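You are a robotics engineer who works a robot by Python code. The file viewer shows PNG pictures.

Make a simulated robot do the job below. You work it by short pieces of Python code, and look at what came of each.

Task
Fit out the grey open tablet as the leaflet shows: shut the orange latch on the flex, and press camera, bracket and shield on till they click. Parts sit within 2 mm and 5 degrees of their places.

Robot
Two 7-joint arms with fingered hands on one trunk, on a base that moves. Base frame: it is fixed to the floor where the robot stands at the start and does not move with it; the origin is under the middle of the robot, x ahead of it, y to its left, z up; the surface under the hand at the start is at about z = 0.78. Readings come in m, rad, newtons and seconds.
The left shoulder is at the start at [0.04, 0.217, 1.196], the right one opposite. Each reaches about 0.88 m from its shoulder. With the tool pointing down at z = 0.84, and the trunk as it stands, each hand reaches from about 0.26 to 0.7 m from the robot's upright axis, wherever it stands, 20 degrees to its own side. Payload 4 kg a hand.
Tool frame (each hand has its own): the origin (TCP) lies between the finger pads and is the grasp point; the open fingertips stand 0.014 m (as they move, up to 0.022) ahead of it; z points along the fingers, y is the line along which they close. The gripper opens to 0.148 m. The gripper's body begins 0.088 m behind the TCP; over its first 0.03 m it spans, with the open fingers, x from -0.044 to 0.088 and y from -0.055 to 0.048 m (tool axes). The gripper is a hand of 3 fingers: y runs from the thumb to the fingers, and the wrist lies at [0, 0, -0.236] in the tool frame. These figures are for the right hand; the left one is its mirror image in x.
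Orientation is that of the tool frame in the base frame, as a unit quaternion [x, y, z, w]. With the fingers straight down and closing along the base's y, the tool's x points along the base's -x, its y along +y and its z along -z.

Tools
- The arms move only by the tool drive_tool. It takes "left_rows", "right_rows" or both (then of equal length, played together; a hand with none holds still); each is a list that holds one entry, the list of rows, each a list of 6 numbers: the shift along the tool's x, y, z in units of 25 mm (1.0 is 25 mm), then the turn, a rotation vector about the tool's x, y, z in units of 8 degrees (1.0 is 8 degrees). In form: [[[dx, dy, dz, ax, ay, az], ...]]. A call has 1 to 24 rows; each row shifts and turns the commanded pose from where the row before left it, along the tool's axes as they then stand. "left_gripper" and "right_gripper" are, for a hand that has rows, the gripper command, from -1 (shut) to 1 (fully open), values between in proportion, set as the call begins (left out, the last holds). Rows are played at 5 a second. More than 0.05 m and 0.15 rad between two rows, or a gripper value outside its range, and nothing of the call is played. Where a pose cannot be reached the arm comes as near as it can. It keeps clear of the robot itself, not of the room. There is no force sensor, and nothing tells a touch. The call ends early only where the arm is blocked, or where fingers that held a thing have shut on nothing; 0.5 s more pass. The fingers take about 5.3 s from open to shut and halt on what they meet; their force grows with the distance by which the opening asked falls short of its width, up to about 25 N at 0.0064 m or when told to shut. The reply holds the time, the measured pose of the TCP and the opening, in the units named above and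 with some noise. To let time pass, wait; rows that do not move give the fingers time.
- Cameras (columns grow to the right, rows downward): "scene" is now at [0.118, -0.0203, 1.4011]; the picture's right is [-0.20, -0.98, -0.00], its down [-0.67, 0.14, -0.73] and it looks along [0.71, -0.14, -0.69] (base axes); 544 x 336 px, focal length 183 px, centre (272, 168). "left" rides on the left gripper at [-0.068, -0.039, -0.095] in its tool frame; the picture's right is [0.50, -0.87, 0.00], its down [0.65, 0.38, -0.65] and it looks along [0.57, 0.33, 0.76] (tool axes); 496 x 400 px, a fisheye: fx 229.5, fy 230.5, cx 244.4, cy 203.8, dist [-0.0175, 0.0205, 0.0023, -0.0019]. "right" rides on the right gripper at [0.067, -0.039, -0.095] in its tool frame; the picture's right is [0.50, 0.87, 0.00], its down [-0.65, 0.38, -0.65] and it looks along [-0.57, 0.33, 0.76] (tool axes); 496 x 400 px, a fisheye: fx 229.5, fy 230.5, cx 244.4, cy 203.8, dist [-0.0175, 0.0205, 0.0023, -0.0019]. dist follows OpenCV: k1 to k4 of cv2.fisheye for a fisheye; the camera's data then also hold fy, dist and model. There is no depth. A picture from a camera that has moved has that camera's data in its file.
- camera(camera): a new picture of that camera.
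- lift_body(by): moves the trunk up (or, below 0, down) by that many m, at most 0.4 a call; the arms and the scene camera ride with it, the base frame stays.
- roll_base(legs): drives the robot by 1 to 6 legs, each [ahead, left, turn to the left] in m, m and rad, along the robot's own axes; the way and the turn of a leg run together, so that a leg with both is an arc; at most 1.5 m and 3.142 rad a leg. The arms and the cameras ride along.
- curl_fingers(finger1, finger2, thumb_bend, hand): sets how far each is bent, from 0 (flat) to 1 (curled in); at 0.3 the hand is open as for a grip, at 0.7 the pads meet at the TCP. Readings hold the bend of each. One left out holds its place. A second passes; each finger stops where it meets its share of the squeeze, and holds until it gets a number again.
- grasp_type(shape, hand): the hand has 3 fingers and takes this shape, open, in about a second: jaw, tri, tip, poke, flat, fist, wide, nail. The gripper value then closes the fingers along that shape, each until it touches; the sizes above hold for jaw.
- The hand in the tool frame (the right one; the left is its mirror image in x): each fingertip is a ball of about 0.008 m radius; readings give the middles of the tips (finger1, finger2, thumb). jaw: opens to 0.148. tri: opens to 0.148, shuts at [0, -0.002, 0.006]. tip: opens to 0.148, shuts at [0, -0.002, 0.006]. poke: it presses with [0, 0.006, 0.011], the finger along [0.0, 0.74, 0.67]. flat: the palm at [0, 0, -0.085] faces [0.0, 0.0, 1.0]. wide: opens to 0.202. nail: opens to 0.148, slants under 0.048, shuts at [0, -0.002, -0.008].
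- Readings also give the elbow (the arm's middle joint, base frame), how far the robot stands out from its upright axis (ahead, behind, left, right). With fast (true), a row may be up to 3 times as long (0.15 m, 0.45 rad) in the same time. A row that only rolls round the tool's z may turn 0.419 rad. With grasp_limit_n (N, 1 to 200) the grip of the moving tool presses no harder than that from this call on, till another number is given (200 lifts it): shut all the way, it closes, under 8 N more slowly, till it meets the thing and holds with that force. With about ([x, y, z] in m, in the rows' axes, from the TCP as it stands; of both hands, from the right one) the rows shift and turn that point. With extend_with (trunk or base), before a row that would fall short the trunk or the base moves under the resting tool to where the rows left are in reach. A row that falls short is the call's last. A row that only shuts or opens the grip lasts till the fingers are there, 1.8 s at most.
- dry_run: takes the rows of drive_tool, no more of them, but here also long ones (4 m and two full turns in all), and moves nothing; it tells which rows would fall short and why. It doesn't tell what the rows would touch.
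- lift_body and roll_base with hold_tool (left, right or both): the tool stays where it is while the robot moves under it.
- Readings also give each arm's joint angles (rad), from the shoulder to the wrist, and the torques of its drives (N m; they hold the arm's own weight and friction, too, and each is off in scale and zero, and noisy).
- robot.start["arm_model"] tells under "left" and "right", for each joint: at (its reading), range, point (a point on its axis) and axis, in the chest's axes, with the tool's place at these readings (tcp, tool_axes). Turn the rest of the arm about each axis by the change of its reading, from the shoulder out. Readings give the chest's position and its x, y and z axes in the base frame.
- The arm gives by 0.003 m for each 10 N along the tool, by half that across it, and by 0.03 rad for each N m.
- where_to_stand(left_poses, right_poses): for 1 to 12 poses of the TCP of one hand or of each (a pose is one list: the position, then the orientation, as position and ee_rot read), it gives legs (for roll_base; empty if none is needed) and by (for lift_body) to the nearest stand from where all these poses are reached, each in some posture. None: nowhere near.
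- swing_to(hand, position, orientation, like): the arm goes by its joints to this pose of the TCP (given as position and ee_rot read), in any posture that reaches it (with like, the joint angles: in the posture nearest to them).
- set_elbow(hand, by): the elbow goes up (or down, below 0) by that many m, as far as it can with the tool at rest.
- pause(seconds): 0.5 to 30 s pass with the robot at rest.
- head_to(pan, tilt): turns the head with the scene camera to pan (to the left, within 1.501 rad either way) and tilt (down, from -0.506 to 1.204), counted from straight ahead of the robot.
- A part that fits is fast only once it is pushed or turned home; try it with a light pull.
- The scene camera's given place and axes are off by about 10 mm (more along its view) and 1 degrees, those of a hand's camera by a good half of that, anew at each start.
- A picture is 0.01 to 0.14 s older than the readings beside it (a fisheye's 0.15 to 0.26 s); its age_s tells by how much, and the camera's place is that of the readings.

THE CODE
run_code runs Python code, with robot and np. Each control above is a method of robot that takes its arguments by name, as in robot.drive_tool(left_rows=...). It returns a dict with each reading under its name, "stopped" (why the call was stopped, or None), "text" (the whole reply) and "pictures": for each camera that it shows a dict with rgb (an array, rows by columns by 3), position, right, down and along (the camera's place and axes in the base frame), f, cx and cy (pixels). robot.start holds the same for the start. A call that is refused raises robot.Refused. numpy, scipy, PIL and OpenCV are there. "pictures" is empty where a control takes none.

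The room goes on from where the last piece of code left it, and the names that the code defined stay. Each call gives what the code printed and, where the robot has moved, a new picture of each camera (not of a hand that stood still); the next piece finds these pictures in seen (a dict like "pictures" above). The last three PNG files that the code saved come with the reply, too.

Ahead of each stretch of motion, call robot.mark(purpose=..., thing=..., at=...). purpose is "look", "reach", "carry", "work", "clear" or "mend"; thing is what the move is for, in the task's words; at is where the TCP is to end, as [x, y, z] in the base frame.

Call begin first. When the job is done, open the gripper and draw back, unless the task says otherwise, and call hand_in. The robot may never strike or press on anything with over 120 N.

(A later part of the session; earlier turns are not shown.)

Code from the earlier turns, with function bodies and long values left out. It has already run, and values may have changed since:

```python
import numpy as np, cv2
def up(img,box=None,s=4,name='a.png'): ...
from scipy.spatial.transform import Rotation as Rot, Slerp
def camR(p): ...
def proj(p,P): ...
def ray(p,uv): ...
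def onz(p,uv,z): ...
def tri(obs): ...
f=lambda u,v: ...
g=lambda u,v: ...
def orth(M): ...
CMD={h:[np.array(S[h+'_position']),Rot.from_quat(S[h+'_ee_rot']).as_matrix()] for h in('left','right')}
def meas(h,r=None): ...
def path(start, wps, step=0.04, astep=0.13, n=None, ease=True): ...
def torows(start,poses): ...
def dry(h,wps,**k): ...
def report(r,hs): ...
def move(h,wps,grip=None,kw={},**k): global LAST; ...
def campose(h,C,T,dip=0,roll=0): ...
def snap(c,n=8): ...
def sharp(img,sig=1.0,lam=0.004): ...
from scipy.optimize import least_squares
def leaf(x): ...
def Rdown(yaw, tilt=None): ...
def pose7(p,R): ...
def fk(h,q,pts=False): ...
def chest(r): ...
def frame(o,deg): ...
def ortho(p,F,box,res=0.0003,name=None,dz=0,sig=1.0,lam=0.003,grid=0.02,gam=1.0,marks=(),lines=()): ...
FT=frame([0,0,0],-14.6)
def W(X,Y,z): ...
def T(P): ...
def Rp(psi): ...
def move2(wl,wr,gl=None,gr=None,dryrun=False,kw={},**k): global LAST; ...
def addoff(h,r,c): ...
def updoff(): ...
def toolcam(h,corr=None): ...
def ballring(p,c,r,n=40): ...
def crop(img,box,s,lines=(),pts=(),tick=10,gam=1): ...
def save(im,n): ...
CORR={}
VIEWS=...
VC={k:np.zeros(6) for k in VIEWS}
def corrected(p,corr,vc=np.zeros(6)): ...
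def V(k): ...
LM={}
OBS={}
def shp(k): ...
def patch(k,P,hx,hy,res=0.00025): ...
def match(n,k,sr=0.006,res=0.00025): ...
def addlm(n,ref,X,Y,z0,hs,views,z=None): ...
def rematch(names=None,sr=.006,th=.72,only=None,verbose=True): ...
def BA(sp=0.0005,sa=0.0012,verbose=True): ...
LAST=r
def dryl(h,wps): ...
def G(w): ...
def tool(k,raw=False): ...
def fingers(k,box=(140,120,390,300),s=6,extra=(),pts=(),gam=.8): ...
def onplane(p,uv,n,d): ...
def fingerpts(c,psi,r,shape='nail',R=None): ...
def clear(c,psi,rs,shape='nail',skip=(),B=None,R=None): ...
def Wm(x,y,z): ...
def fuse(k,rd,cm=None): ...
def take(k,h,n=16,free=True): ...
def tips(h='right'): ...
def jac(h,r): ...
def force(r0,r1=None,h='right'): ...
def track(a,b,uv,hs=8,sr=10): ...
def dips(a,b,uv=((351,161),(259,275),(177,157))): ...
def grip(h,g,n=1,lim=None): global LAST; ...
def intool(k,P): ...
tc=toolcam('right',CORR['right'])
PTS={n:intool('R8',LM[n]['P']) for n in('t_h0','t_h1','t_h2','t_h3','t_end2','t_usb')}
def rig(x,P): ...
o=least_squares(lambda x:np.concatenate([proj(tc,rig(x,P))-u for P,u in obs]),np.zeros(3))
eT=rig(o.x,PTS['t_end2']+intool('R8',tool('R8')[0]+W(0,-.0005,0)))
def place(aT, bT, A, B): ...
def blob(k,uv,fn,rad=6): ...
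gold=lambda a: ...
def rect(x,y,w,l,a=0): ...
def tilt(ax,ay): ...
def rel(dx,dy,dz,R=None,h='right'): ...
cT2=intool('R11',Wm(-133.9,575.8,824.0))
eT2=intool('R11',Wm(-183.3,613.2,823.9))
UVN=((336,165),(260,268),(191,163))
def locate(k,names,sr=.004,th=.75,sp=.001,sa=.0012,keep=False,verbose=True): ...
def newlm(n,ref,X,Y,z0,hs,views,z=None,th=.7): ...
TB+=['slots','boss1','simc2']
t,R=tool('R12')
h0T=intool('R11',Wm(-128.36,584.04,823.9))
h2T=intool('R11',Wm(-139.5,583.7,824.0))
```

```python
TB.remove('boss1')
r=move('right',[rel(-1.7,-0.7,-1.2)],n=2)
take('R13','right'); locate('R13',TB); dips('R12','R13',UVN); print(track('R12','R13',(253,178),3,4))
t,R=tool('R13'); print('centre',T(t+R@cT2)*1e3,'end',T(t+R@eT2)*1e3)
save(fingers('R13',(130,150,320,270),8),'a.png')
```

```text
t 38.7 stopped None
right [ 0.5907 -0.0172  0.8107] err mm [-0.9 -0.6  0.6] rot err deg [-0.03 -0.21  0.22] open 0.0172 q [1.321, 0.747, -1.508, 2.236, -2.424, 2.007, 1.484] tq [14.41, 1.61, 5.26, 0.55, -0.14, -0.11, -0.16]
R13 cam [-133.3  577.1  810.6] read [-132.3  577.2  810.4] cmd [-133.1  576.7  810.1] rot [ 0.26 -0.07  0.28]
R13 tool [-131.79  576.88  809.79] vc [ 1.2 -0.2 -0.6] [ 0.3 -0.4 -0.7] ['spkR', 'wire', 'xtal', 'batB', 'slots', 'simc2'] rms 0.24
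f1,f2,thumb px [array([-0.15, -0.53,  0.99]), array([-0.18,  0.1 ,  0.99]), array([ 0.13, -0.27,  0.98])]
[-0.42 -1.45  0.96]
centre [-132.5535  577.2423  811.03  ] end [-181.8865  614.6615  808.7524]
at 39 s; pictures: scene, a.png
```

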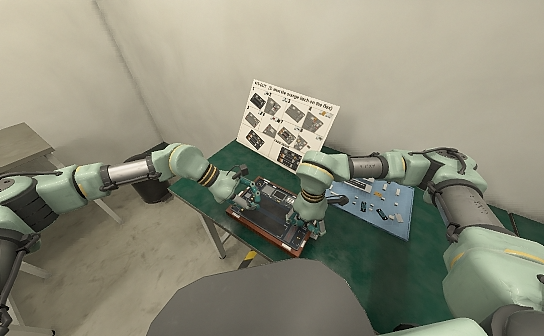

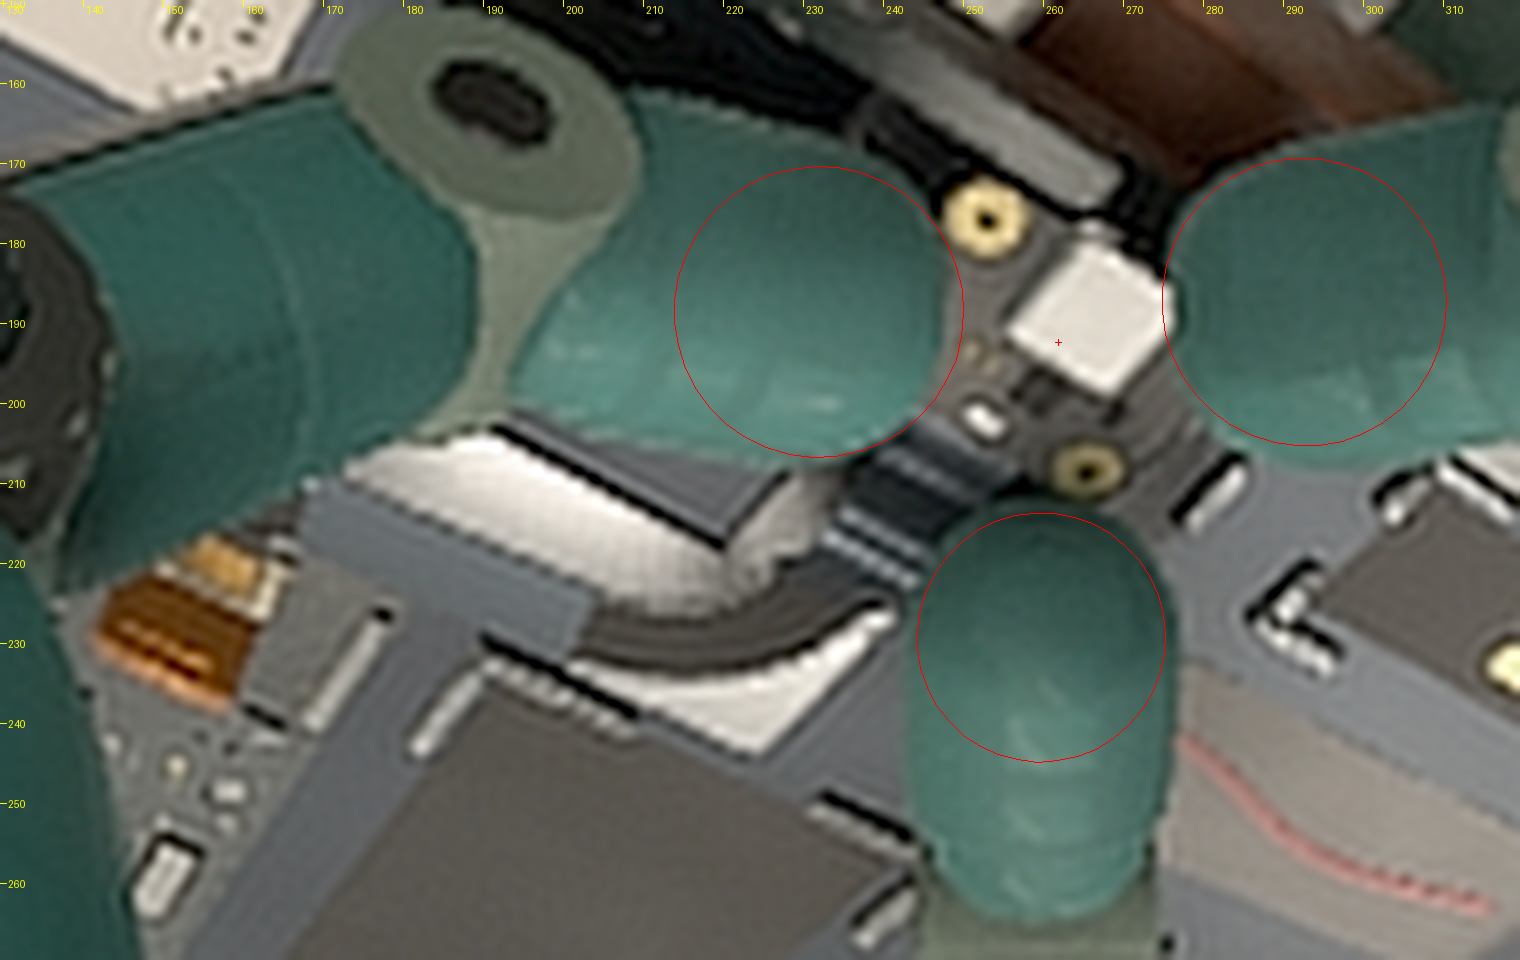

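```python
take('L8','left'); locate('L8',TB)
for nm,P,uL in(('h0',h0T,(266.5,31)),):
    uR=proj(tc,P); d=track('R12','R13',uR,3,4); dl=track('L7','L8',(267,30),2,4); print(d,dl)
    X,e=tri([(V('R13'),proj(toolcam('right',CORR['right']),P)+d[:2]),(V('L8'),np.array([266.9,30.5])+dl[:2])]); print(T(X)*1e3,e,T(t+R@P)*1e3)
print(track('R12','R13',(266,208),3,4),track('R12','R13',(158,220),2,4),track('R12','R13',(203,228),3,4),track('L7','L8',(240,55),5,4),track('L7','L8',(272,32),4,4))
t2,R2_=tool('R12'); print(proj(V('L8'),t+R@h0T)-proj(V('L7'),t2+R2_@h0T))
save(crop(sharp(VIEWS['L8'][1]['avg'],1,.003),(190,10,300,80),12,gam=.8,pts=[proj(V('L8'),t+R@q) for q in(eT2,h0T,h2T)]),'b.png')
```

```text
L8 cam [-292.3  520.9  864.6] read [-292.2  521.7  865.4] cmd [-289.7  520.5  865.4] rot [-0.23  0.09 -0.05]
L8 tool [-292.9   522.92  863.5 ] vc [-0.6  1.6 -1.4] [ 0.3 -1.2 -0.9] ['spkR', 'chipS', 'chipB', 'gold', 'simc', 'wire', 'xtal', 'cpu', 'ant1', 'spkL', 'campad', 'simc2'] rms 0.17
[-0.37 -1.36  0.96] [0.97 0.1  0.54]
[-125.3315  585.8616  812.8967] [array([2.1, 0.3]), array([-1.,  0.])] [-127.0129  585.4804  811.2144]
[-0.14 -0.13  0.95] [0.38 0.05 0.93] [0.31 0.95 0.89] [4.81 2.2  0.75] [-0.26  2.35  0.9 ]
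[-0.54    2.1902]
at 39 s; pictures: b.png
```

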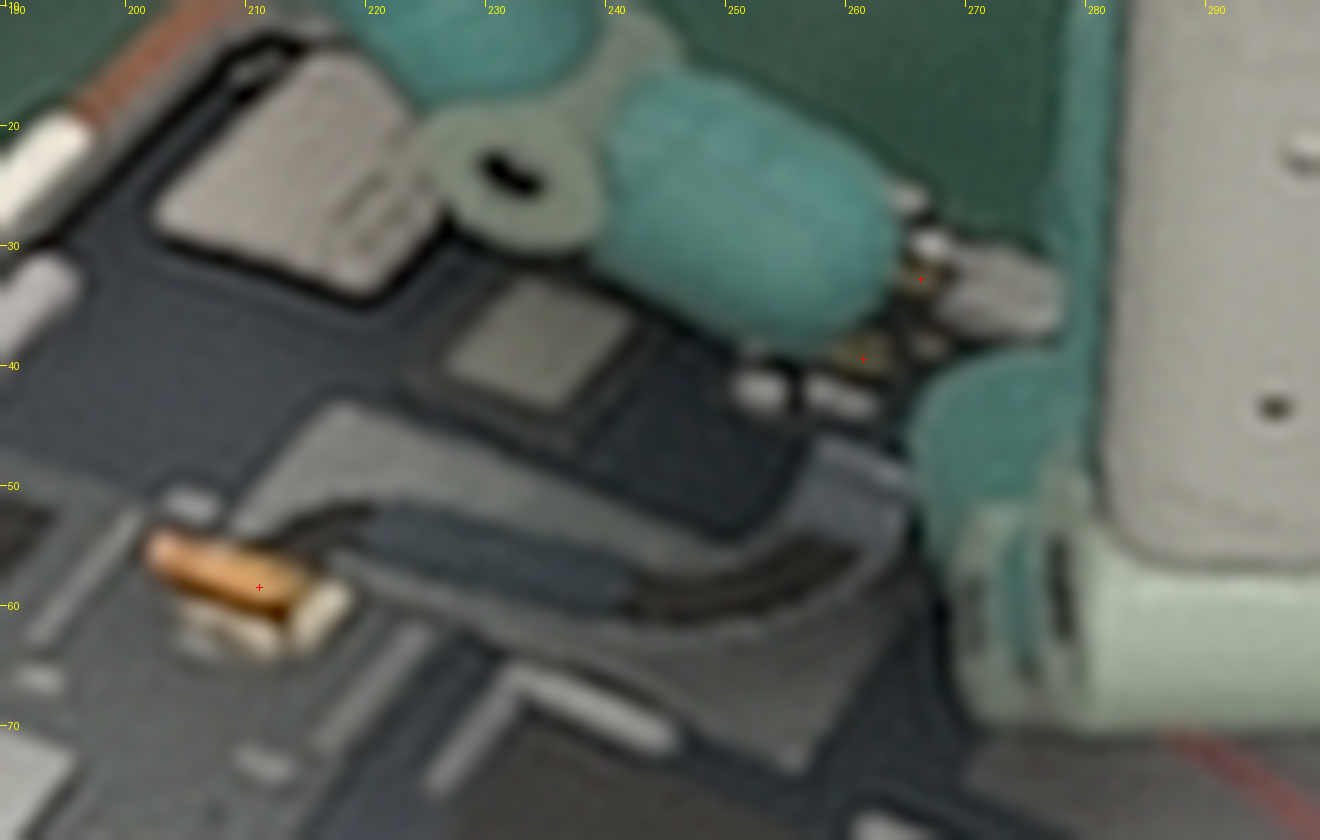

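```python
robot.mark(purpose="clear",thing="flex",at=rel(0,0,22)[0].tolist())
r=grip('right',G(0.025),1)
take('R14','right',8); locate('R14',TB)
r=move('right',[rel(0,0,8),(rel(0,0,22)[0],Rp(95))],n=5)
take('R15','right'); locate('R15',TB); take('L9','left'); locate('L9',TB)
save(fingers('R14',(130,150,320,270),6),'a.png')
LS=[rect(-132.8,577,16.3,21.3,-.4),rect(-182,614.5,4,8.4,-.4)]
ortho(V('R15'),FT,(-0.205,-0.115,0.555,0.632),0.00008,'b.png',dz=0.808,gam=.8,grid=.005,lines=LS);ortho(V('L9'),FT,(-0.205,-0.115,0.555,0.632),0.00008,'c.png',dz=0.808,gam=.8,grid=.005,lines=LS);
```

```text
t 40.2 stopped None
right [ 0.5897 -0.0151  0.8102] err mm [-1.9  1.5  0.1] rot err deg [-0.03 -0.21  0.22] open 0.0244 q [1.321, 0.745, -1.508, 2.234, -2.426, 2.005, 1.485] tq [15.17, 2.97, 5.11, 0.89, 0.1, 0.24, -0.2]
tips r [19.5 19.3 21.6] z [-9.  -7.5 -7.8] bend [0.7, 0.69, 0.56] open 0.0244
R14 cam [-133.1  576.6  810.3] read [-134.   575.7  809.9] cmd [-133.1  576.7  810.1] rot [0.28 0.09 0.21]
R14 tool [-132.94  576.19  808.79] vc [ 0.3 -0.3 -1.3] [-0.7 -0.4 -0. ] ['spkR', 'wire', 'xtal', 'batB', 'slots', 'simc2'] rms 0.22
t 41.8 stopped None
right [ 0.5913 -0.0168  0.8336] err mm [-0.3 -0.2  1.5] rot err deg [ 0.16 -0.01 -0.06] open 0.0255 q [1.344, 0.778, -1.457, 2.278, -2.396, 2.005, 1.496] tq [15.47, 2.2, 5.56, 0.67, 0.03, 0.12, -0.22]
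R15 cam [-131.9  577.3  833.8] read [-132.8  577.6  833.3] cmd [-133.1  576.7  832.1] rot [-0.06  0.16 -0.03]
R15 tool [-132.36  577.4   830.89] vc [ 0.2  0.2 -2. ] [-0.9 -1.   0.9] ['spkR', 'gold', 'simtxt', 'simc', 'xtal', 'ant2', 'batA', 'batB', 'slots', 'simc2'] rms 0.15
L9 cam [-292.3  521.   864.6] read [-292.2  521.8  865.4] cmd [-289.7  520.5  865.4] rot [-0.24  0.08 -0.04]
L9 tool [-293.09  523.01  863.44] vc [-0.8  1.6 -1.4] [ 0.4 -1.  -0.8] ['spkR', 'chipS', 'chipB', 'gold', 'simc', 'wire', 'xtal', 'cpu', 'ant1', 'spkL', 'campad', 'simc2'] rms 0.14
at 42 s; pictures: scene, right, a.png, b.png, c.png
```

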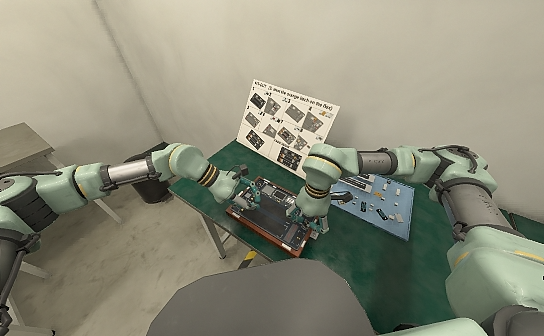

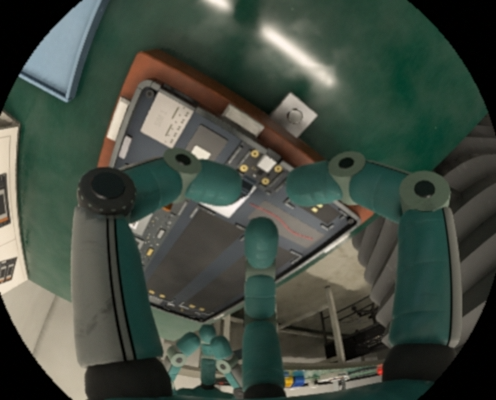

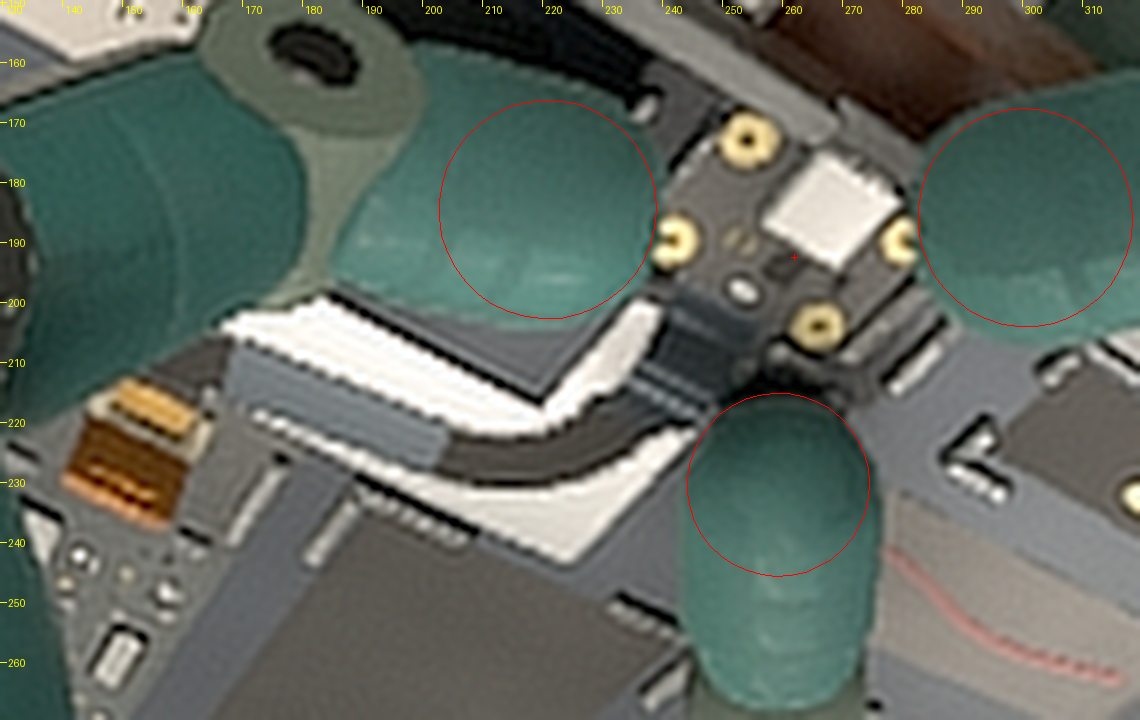

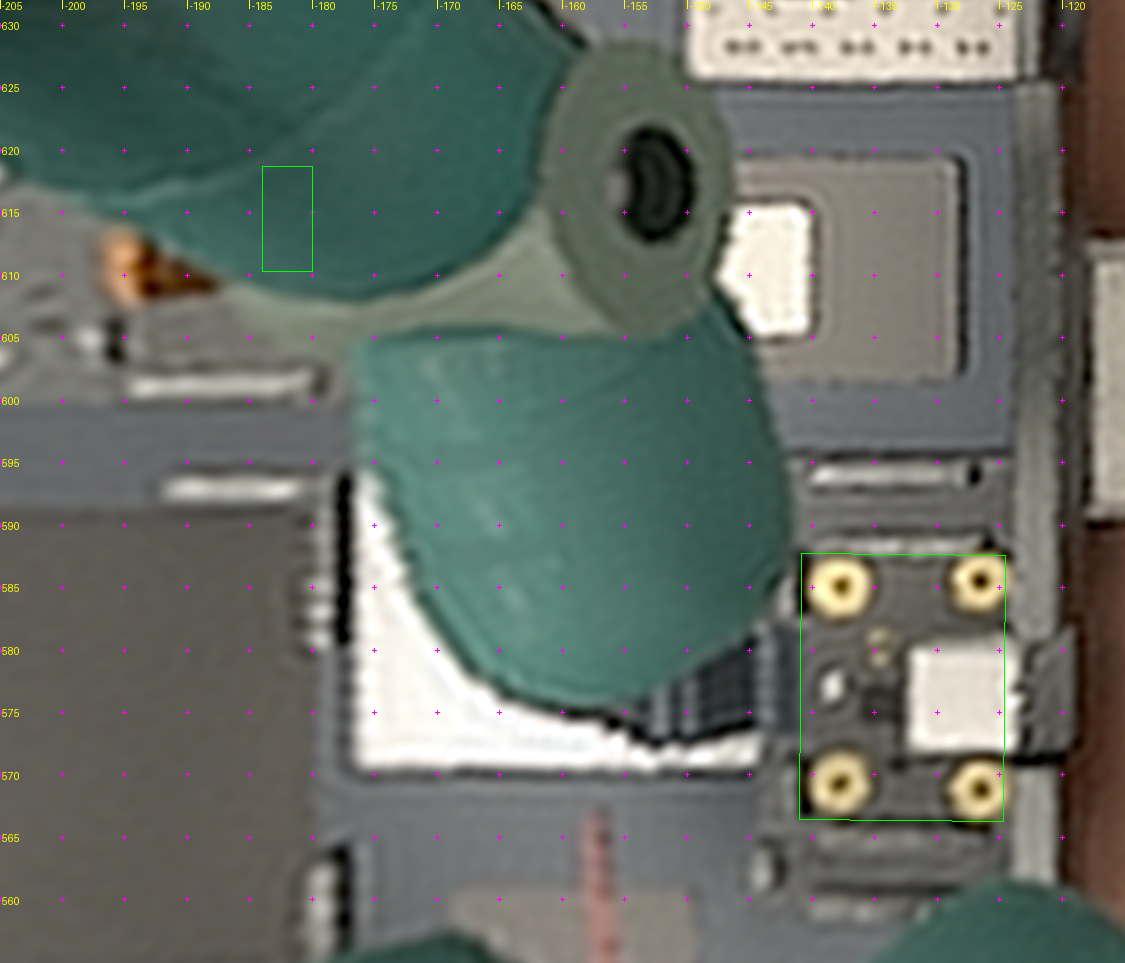

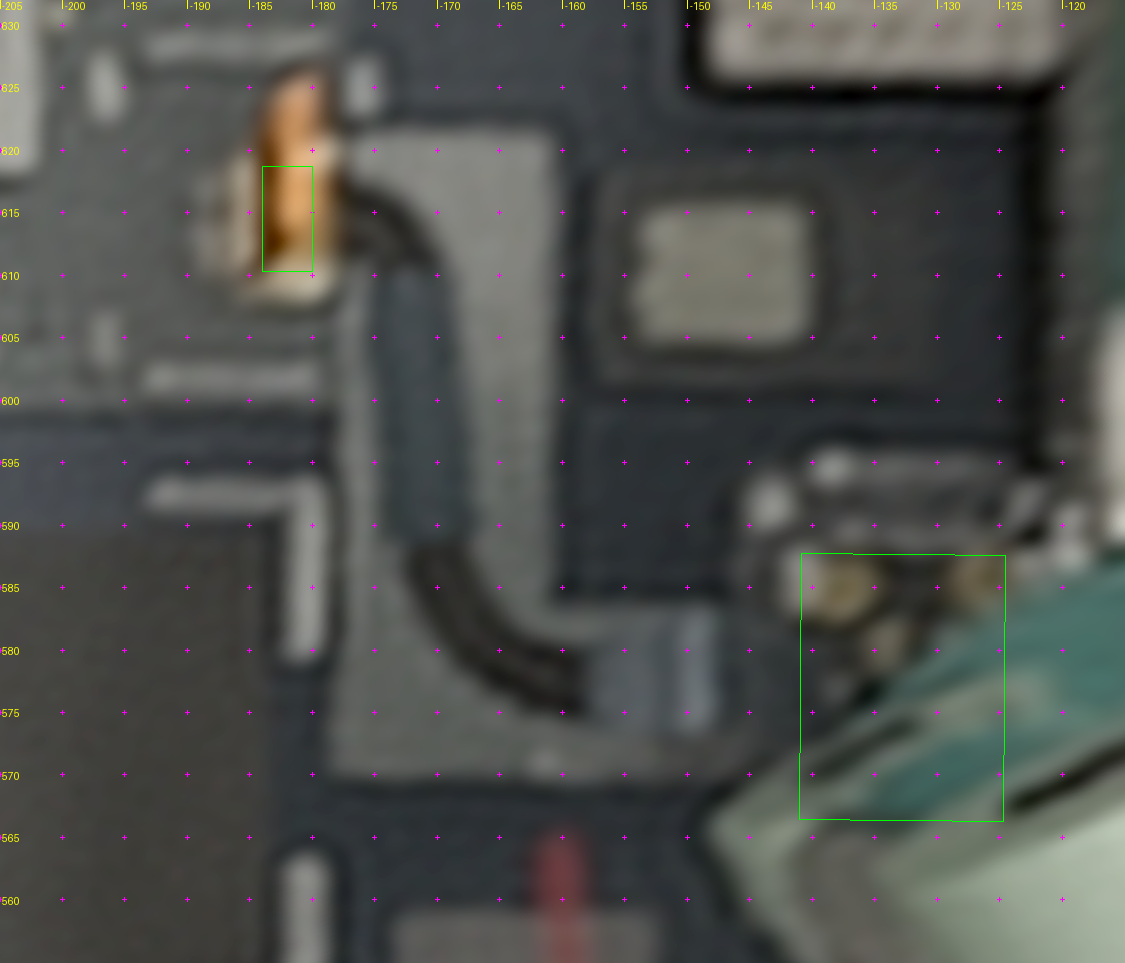

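```python
ims=[ortho(V(k),FT,(-0.203,-0.170,0.598,0.632),0.00007,dz=z,gam=.9,grid=.005,lam=.002) for z in(.8083,.8145) for k in('L4','R14','L9')]
save(np.vstack([np.hstack(ims[:3]),np.hstack(ims[3:])]),'a.png')
for k in('L4','R14','L9'): print(T(V(k)['position']))
```

```text
[-0.1394  0.6529  0.9416]
[-0.0851  0.6223  0.9008]
[-0.2952  0.5178  0.9798]
at 42 s; pictures: a.png
```

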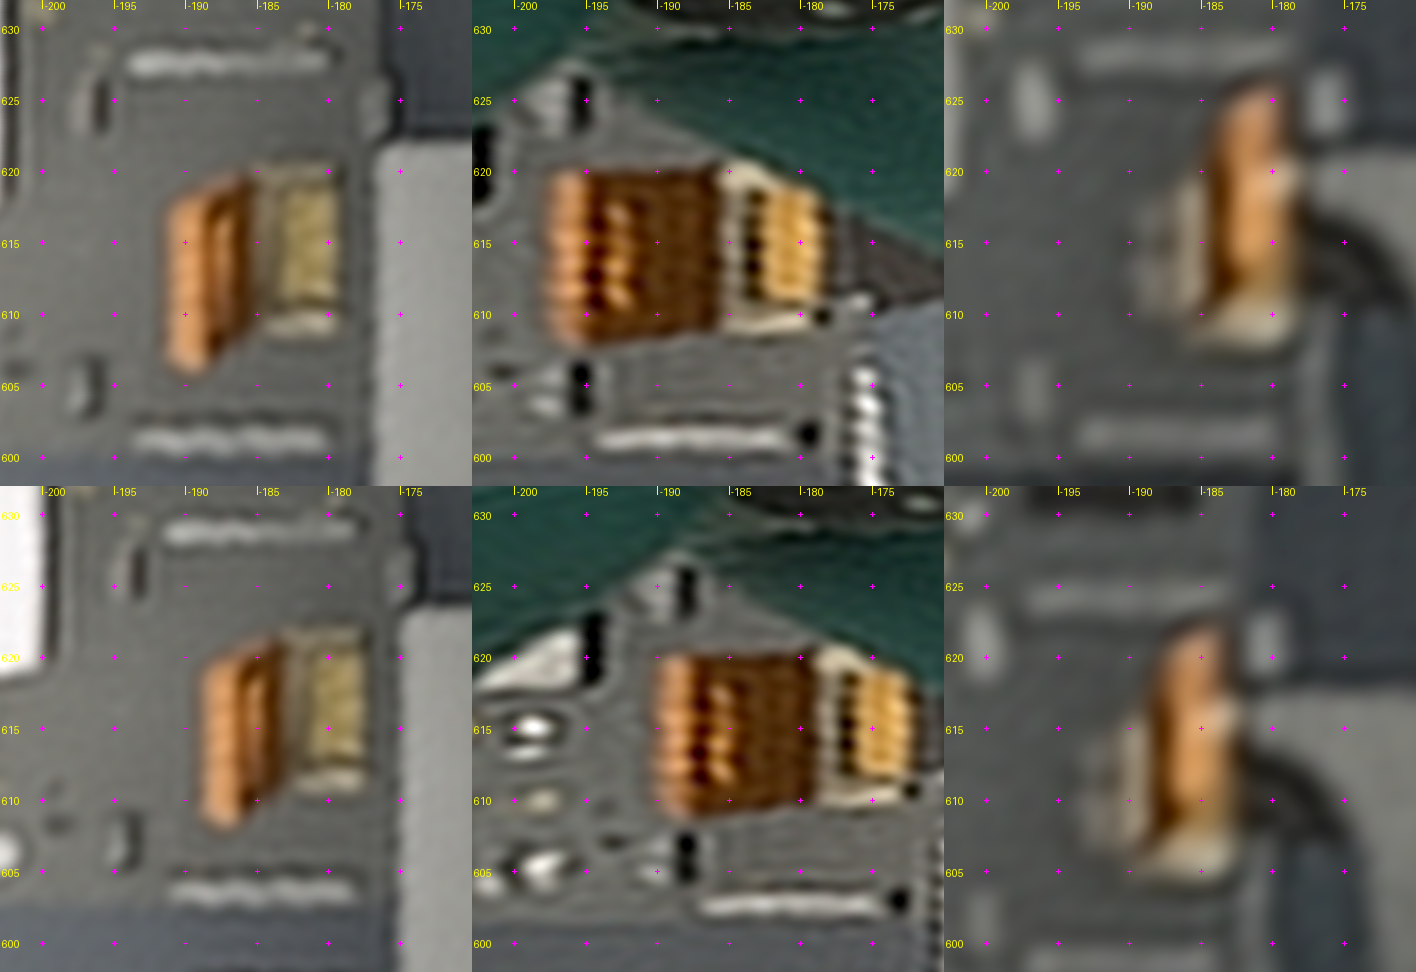

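```python
def tiltto(az,deg):
    # lower the side that lies in direction az
    a=np.radians(az); return tilt(-np.sin(a)*deg,np.cos(a)*deg)
def ballpose(i,x,y,zb,R,f_=None):
    c=np.array((f_ or LAST['right_fingertips'])[i]); return (Wm(x,y,zb+8)-R@c,R)
def balls(k):
    t,R=tool(k); return np.round(T(t+np.array(VIEWS[k][1]['read']['right_fingertips'])@R.T)*1e3-[0,0,8],1)
RL=tiltto(215,6)@Rp(95); tips()
p0=ballpose(1,-198.5,614.6,812.3,RL); print(T(p0[0]+np.array(LAST['right_fingertips'])@RL.T)*1e3-[0,0,8])
robot.mark(purpose="reach",thing="orange latch",at=p0[0].tolist())
```

```text
tips r [21.1 19.1 21.6] z [-7.8 -8.4 -7.8] bend [0.69, 0.69, 0.56] open 0.0255
[[-164.0781  618.2621  814.8811]
 [-198.5     614.6     812.3   ]
 [-185.9286  647.7727  814.7789]]
at 42 s; pictures: none, as the robot has not moved
```

```python
r=move('right',[ballpose(1,-198.5,614.6,824,RL),p0],step=.008)
take('R16','right'); locate('R16',TB); print(balls('R16')); r0=LAST
save(fingers('R16',(170,120,350,280),7),'a.png')
```

```text
t 44.9 stopped None
right [0.6526 0.0192 0.815 ] err mm [-0.   0.3  1.1] rot err deg [ 0.    0.04 -0.07] open 0.0255 q [1.403, 0.646, -1.559, 1.963, -2.414, 2.016, 1.326] tq [18.29, 1.66, 6.04, 0.44, -0.15, 0.2, -0.19]
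R16 cam [-184.   628.1  813.9] read [-183.1  627.9  814.7] cmd [-182.8  626.8  813.9] rot [-0.01 -0.02 -0.04]
R16 tool [-183.36  626.97  816.45] vc [ 0.1 -0.4  2.2] [2.  0.3 0.8] ['chipS', 'gold', 'simtxt', 'simc', 'cpu', 'ant2', 'batA', 'slots', 'simc2'] rms 0.17
[[-164.6  618.4  817.4]
 [-199.   614.8  814.9]
 [-186.2  646.6  817.1]]
at 45 s; pictures: scene, right, a.png
```

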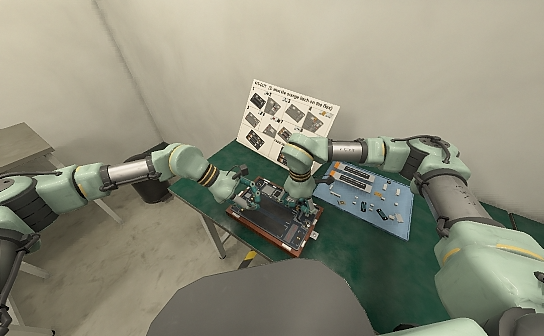

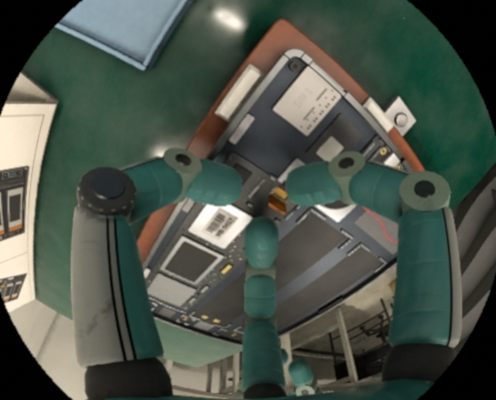

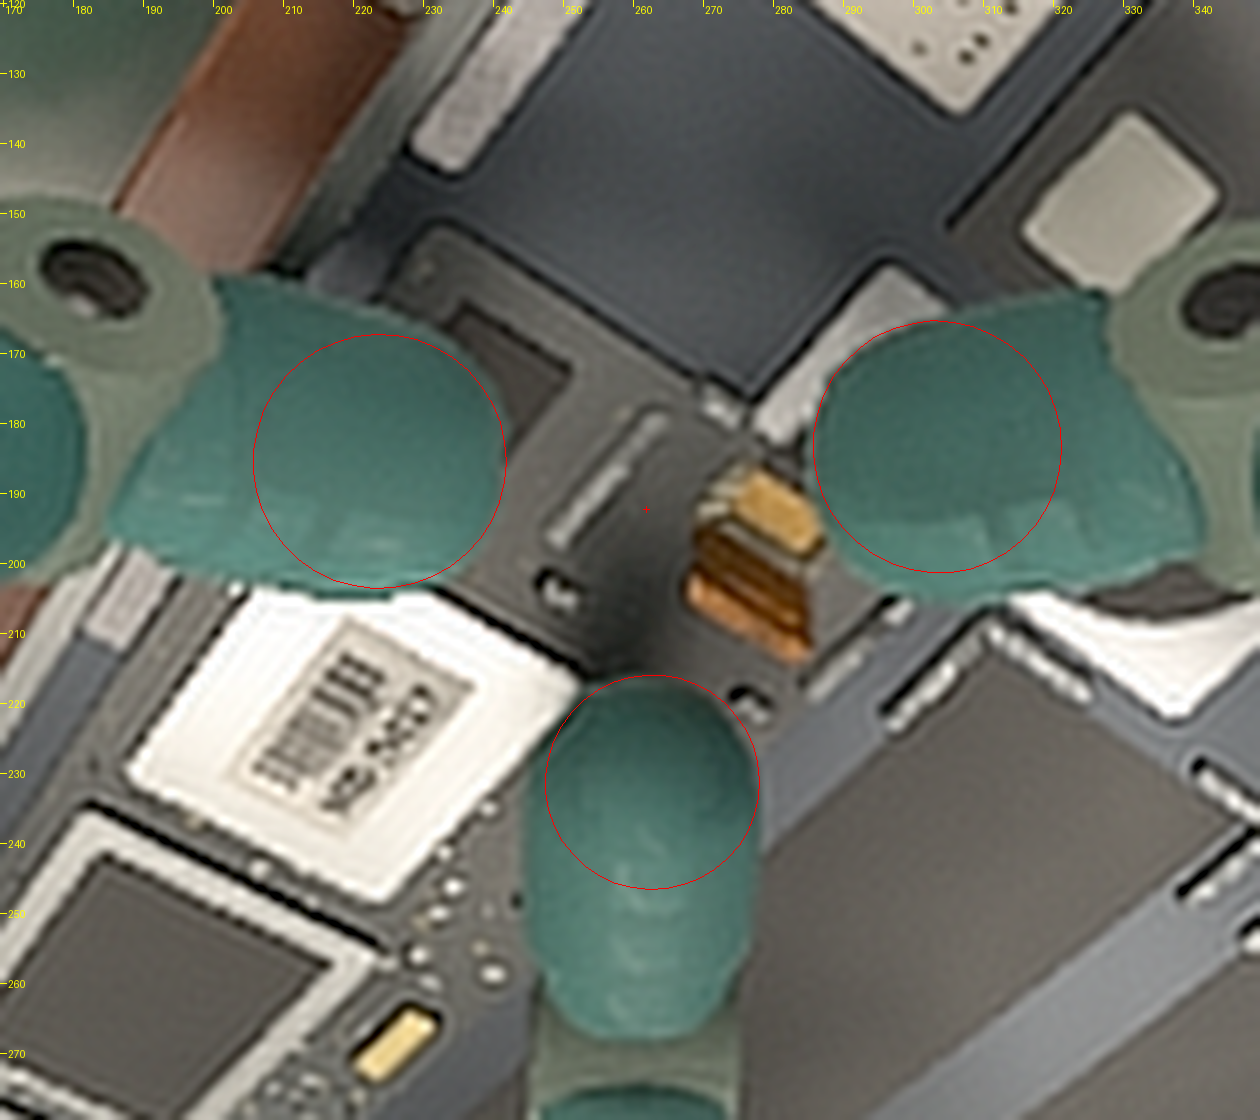

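```python
def look(k,names=None,n=12,free=True,**kw):
    take(k,'right',n,free); locate(k,names or TB,**kw); return tool(k)
newlm('lab','R16',-220.5,630.5,.8095,(11,8),['L4','L5']); newlm('clampF','R16',-152,662.5,.808,(15,4),['L4','L5'])
TB+=['lab']
robot.mark(purpose="work",thing="orange latch",at=rel(18,0,-5)[0].tolist())
r=move('right',[rel(3,-.2,-2.2),rel(11,-.2,-2.2)],n=5)
look('R17'); print(balls('R17')); UV2=((346,163),(260,270),(183,160)); dips('R16','R17',UV2)
save(fingers('R17',(190,140,330,260),9),'a.png')
```

```text
lab:  L4 0.93 [ 0. -0.] L5 0.28 [1.1 0.5]
   [-221.   630.3  808.9] [array([ 0., -0.]), array([-0., -0.])]
clampF:  L4 0.96 [ 0. -0.] L5 0.88 [-0.5  0.7]
   [-152.3  662.6  806.7] [array([-0.6,  0.1]), array([-0.5, -0.3]), array([ 0.5, -0.1])]
t 46.3 stopped None
right [0.6486 0.0099 0.813 ] err mm [-1.1  1.6  1.3] rot err deg [ 0.    0.04 -0.07] open 0.0262 q [1.395, 0.674, -1.56, 2.002, -2.421, 2.012, 1.34] tq [15.77, 3.28, 5.16, 0.97, 0.23, 0.63, -0.16]
R17 cam [-173.4  625.   811.6] read [-173.1  626.4  812.7] cmd [-171.8  626.6  811.7] rot [ 0.    0.04 -0.05]
R17 tool [-173.59  625.89  811.16] vc [-1.   0.  -0.7] [-0.2 -0.   2. ] ['gold', 'simtxt', 'simc', 'cpu', 'ant1', 'spkL', 'batA', 'simc2', 'lab'] rms 0.16
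[[-154.8  617.4  812.1]
 [-192.6  614.2  809.4]
 [-176.5  645.5  811.8]]
f1,f2,thumb px [array([-0.02, -0.03,  1.  ]), array([-1.41,  0.93,  0.98]), array([-0.06,  0.01,  1.  ])]
at 46 s; pictures: scene, right, a.png
```

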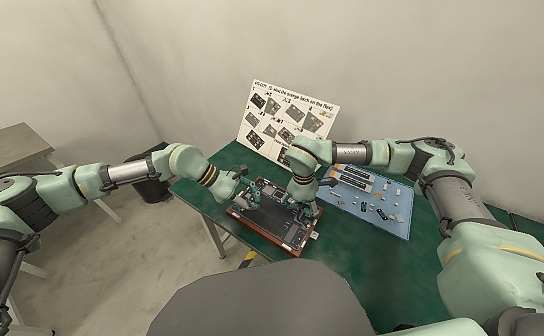

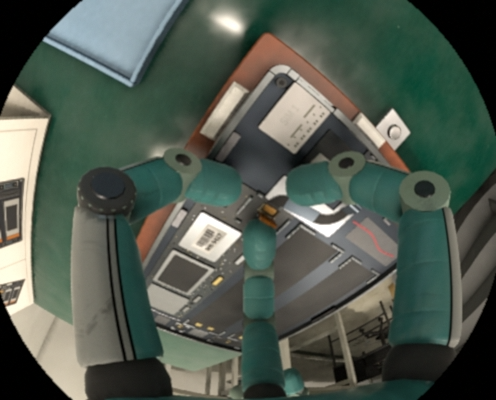

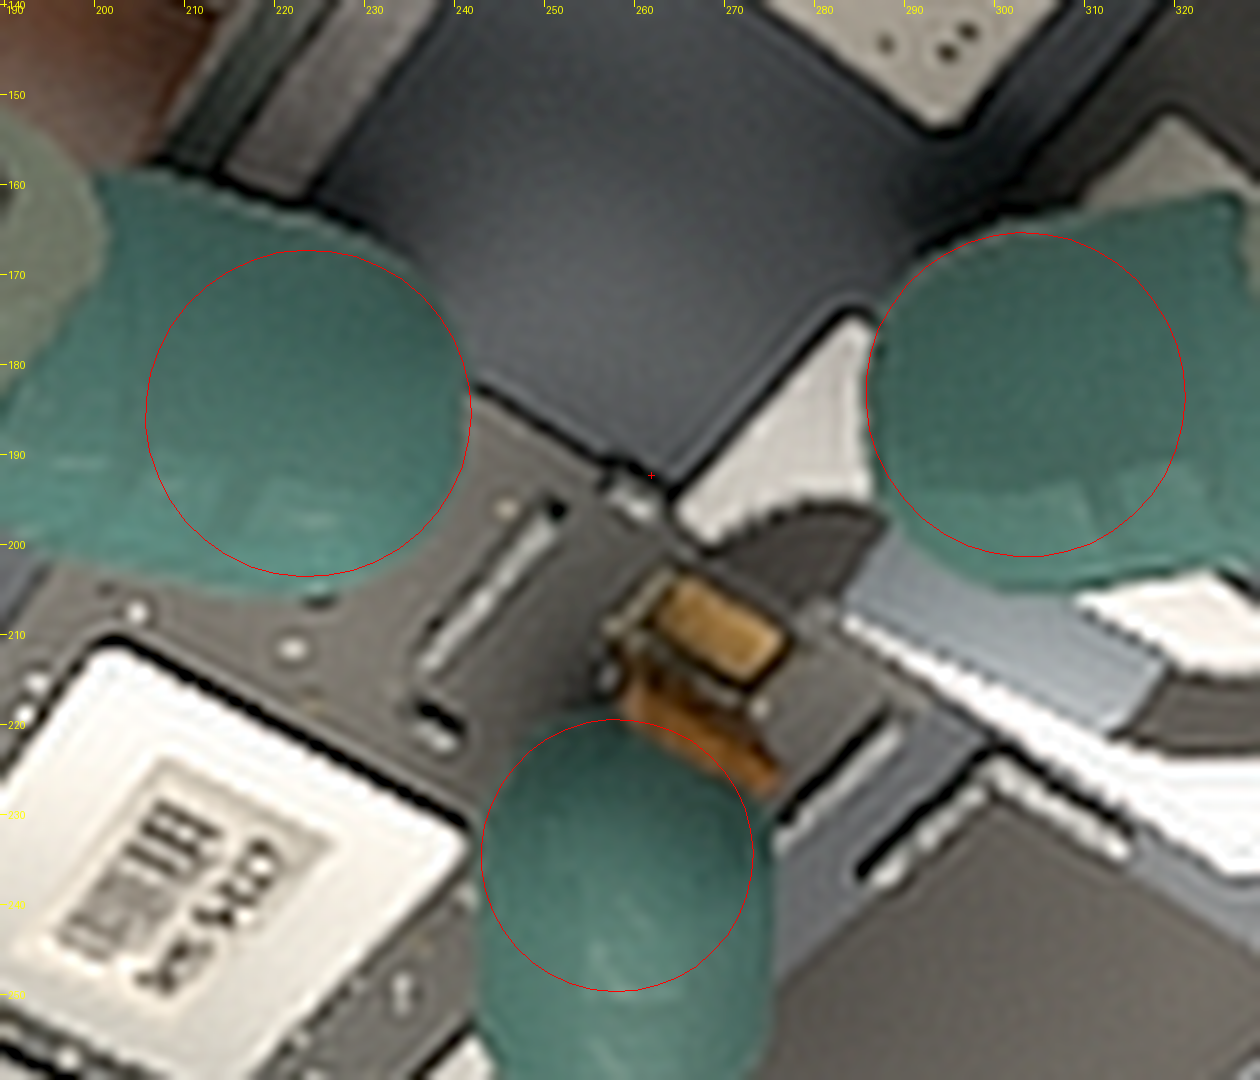

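```python
r=move('right',[rel(0,0,3),rel(7,0,3)],n=5)
look('R18'); print(balls('R18')); dips('R16','R18',UV2); tips()
save(fingers('R18',(190,140,330,260),9),'a.png')
```

```text
t 47.9 stopped None
right [0.6471 0.0018 0.8156] err mm [-0.8  0.2  0.9] rot err deg [ 0.08 -0.06 -0.23] open 0.026 q [1.4, 0.693, -1.559, 2.026, -2.419, 2.018, 1.34] tq [16.53, 3.04, 5.48, 1.07, 0.36, 0.87, -0.19]
R18 cam [-164.4  625.9  815.9] read [-164.9  627.   815.3] cmd [-164.8  626.6  814.7] rot [0.07 0.02 0.  ]
R18 tool [-165.84  627.    814.14] vc [-1.1  0.4 -1.1] [-0.5 -0.9 -0.9] ['gold', 'simtxt', 'simc', 'wire', 'xtal', 'cpu', 'ant1', 'batA', 'simc2', 'lab'] rms 0.16
[[-147.1  618.4  815.1]
 [-185.8  615.1  810.8]
 [-168.2  646.1  815.5]]
f1,f2,thumb px [array([-0.02, -0.05,  0.99]), array([-2.5 ,  1.01,  0.96]), array([0.17, 0.19, 0.99])]
tips r [21.1 22.6 19.7] z [-7.8 -7.1 -8.3] bend [0.69, 0.66, 0.56] open 0.026
at 48 s; pictures: scene, right, a.png
```

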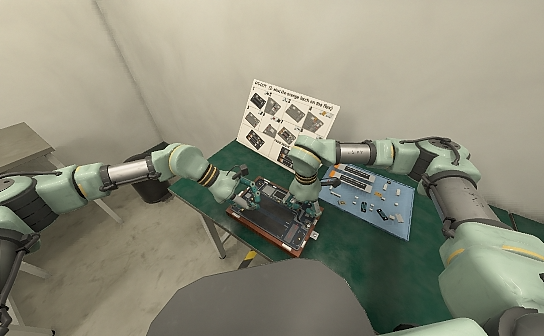

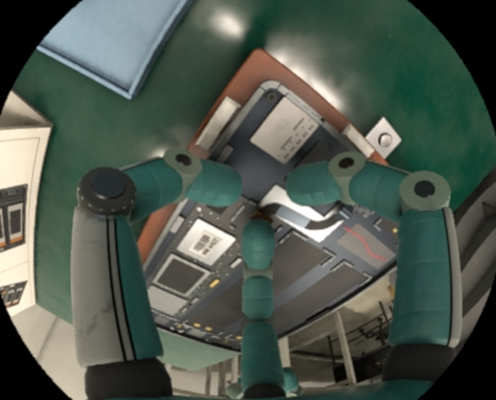

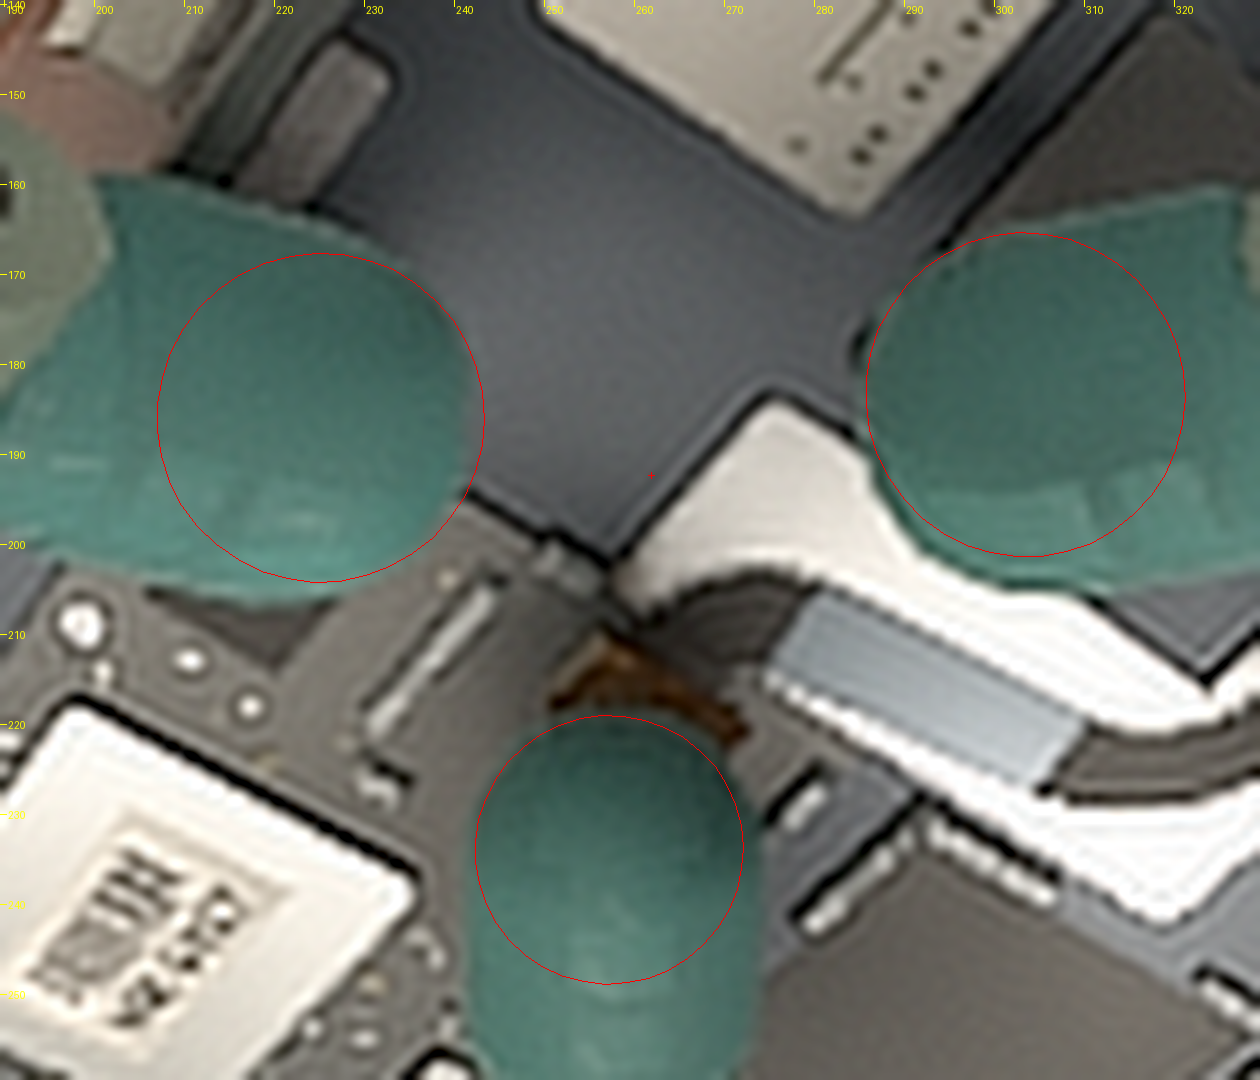

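```python
r=move('right',[rel(0,0,3),rel(1,0,3.5)],n=3)
look('R19'); print(balls('R19')); dips('R16','R19',UV2); tips(); r0=LAST
save(fingers('R19',(190,140,330,260),9),'a.png')
ortho(V('R19'),FT,(-0.203,-0.165,0.598,0.632),0.00005,'b.png',dz=.8095,gam=.7,grid=.005,lam=.002); print(T(V('R19')['position']))
```

```text
t 49.1 stopped None
right [0.648  0.0012 0.8196] err mm [0.3 0.6 1.4] rot err deg [-0.16  0.05 -0.07] open 0.0245 q [1.405, 0.695, -1.557, 2.028, -2.412, 2.023, 1.337] tq [17.19, 2.43, 6.08, 0.45, -0.03, 0.0, -0.2]
R19 cam [-163.1  626.7  818.6] read [-164.5  628.   819.3] cmd [-163.8  626.6  818.2] rot [-0.01 -0.04 -0.09]
R19 tool [-163.88  626.27  817.47] vc [-0.3 -0.6 -1.1] [-0.5  0.7  1.7] ['spkR', 'gold', 'simtxt', 'simc', 'wire', 'xtal', 'cpu', 'ant1', 'spkL', 'batA', 'simc2', 'lab'] rms 0.2
[[-145.1  617.7  818.4]
 [-179.9  614.3  816.6]
 [-166.3  645.4  818.7]]
f1,f2,thumb px [array([-0.03, -0.05,  0.99]), array([ 5.1 , -2.74,  0.96]), array([0.21, 0.22, 0.98])]
tips r [21.1 19.1 19.7] z [-7.8 -9.2 -8.3] bend [0.69, 0.7, 0.56] open 0.0245
[-0.1196  0.6671  0.9137]
at 49 s; pictures: scene, right, a.png, b.png
```

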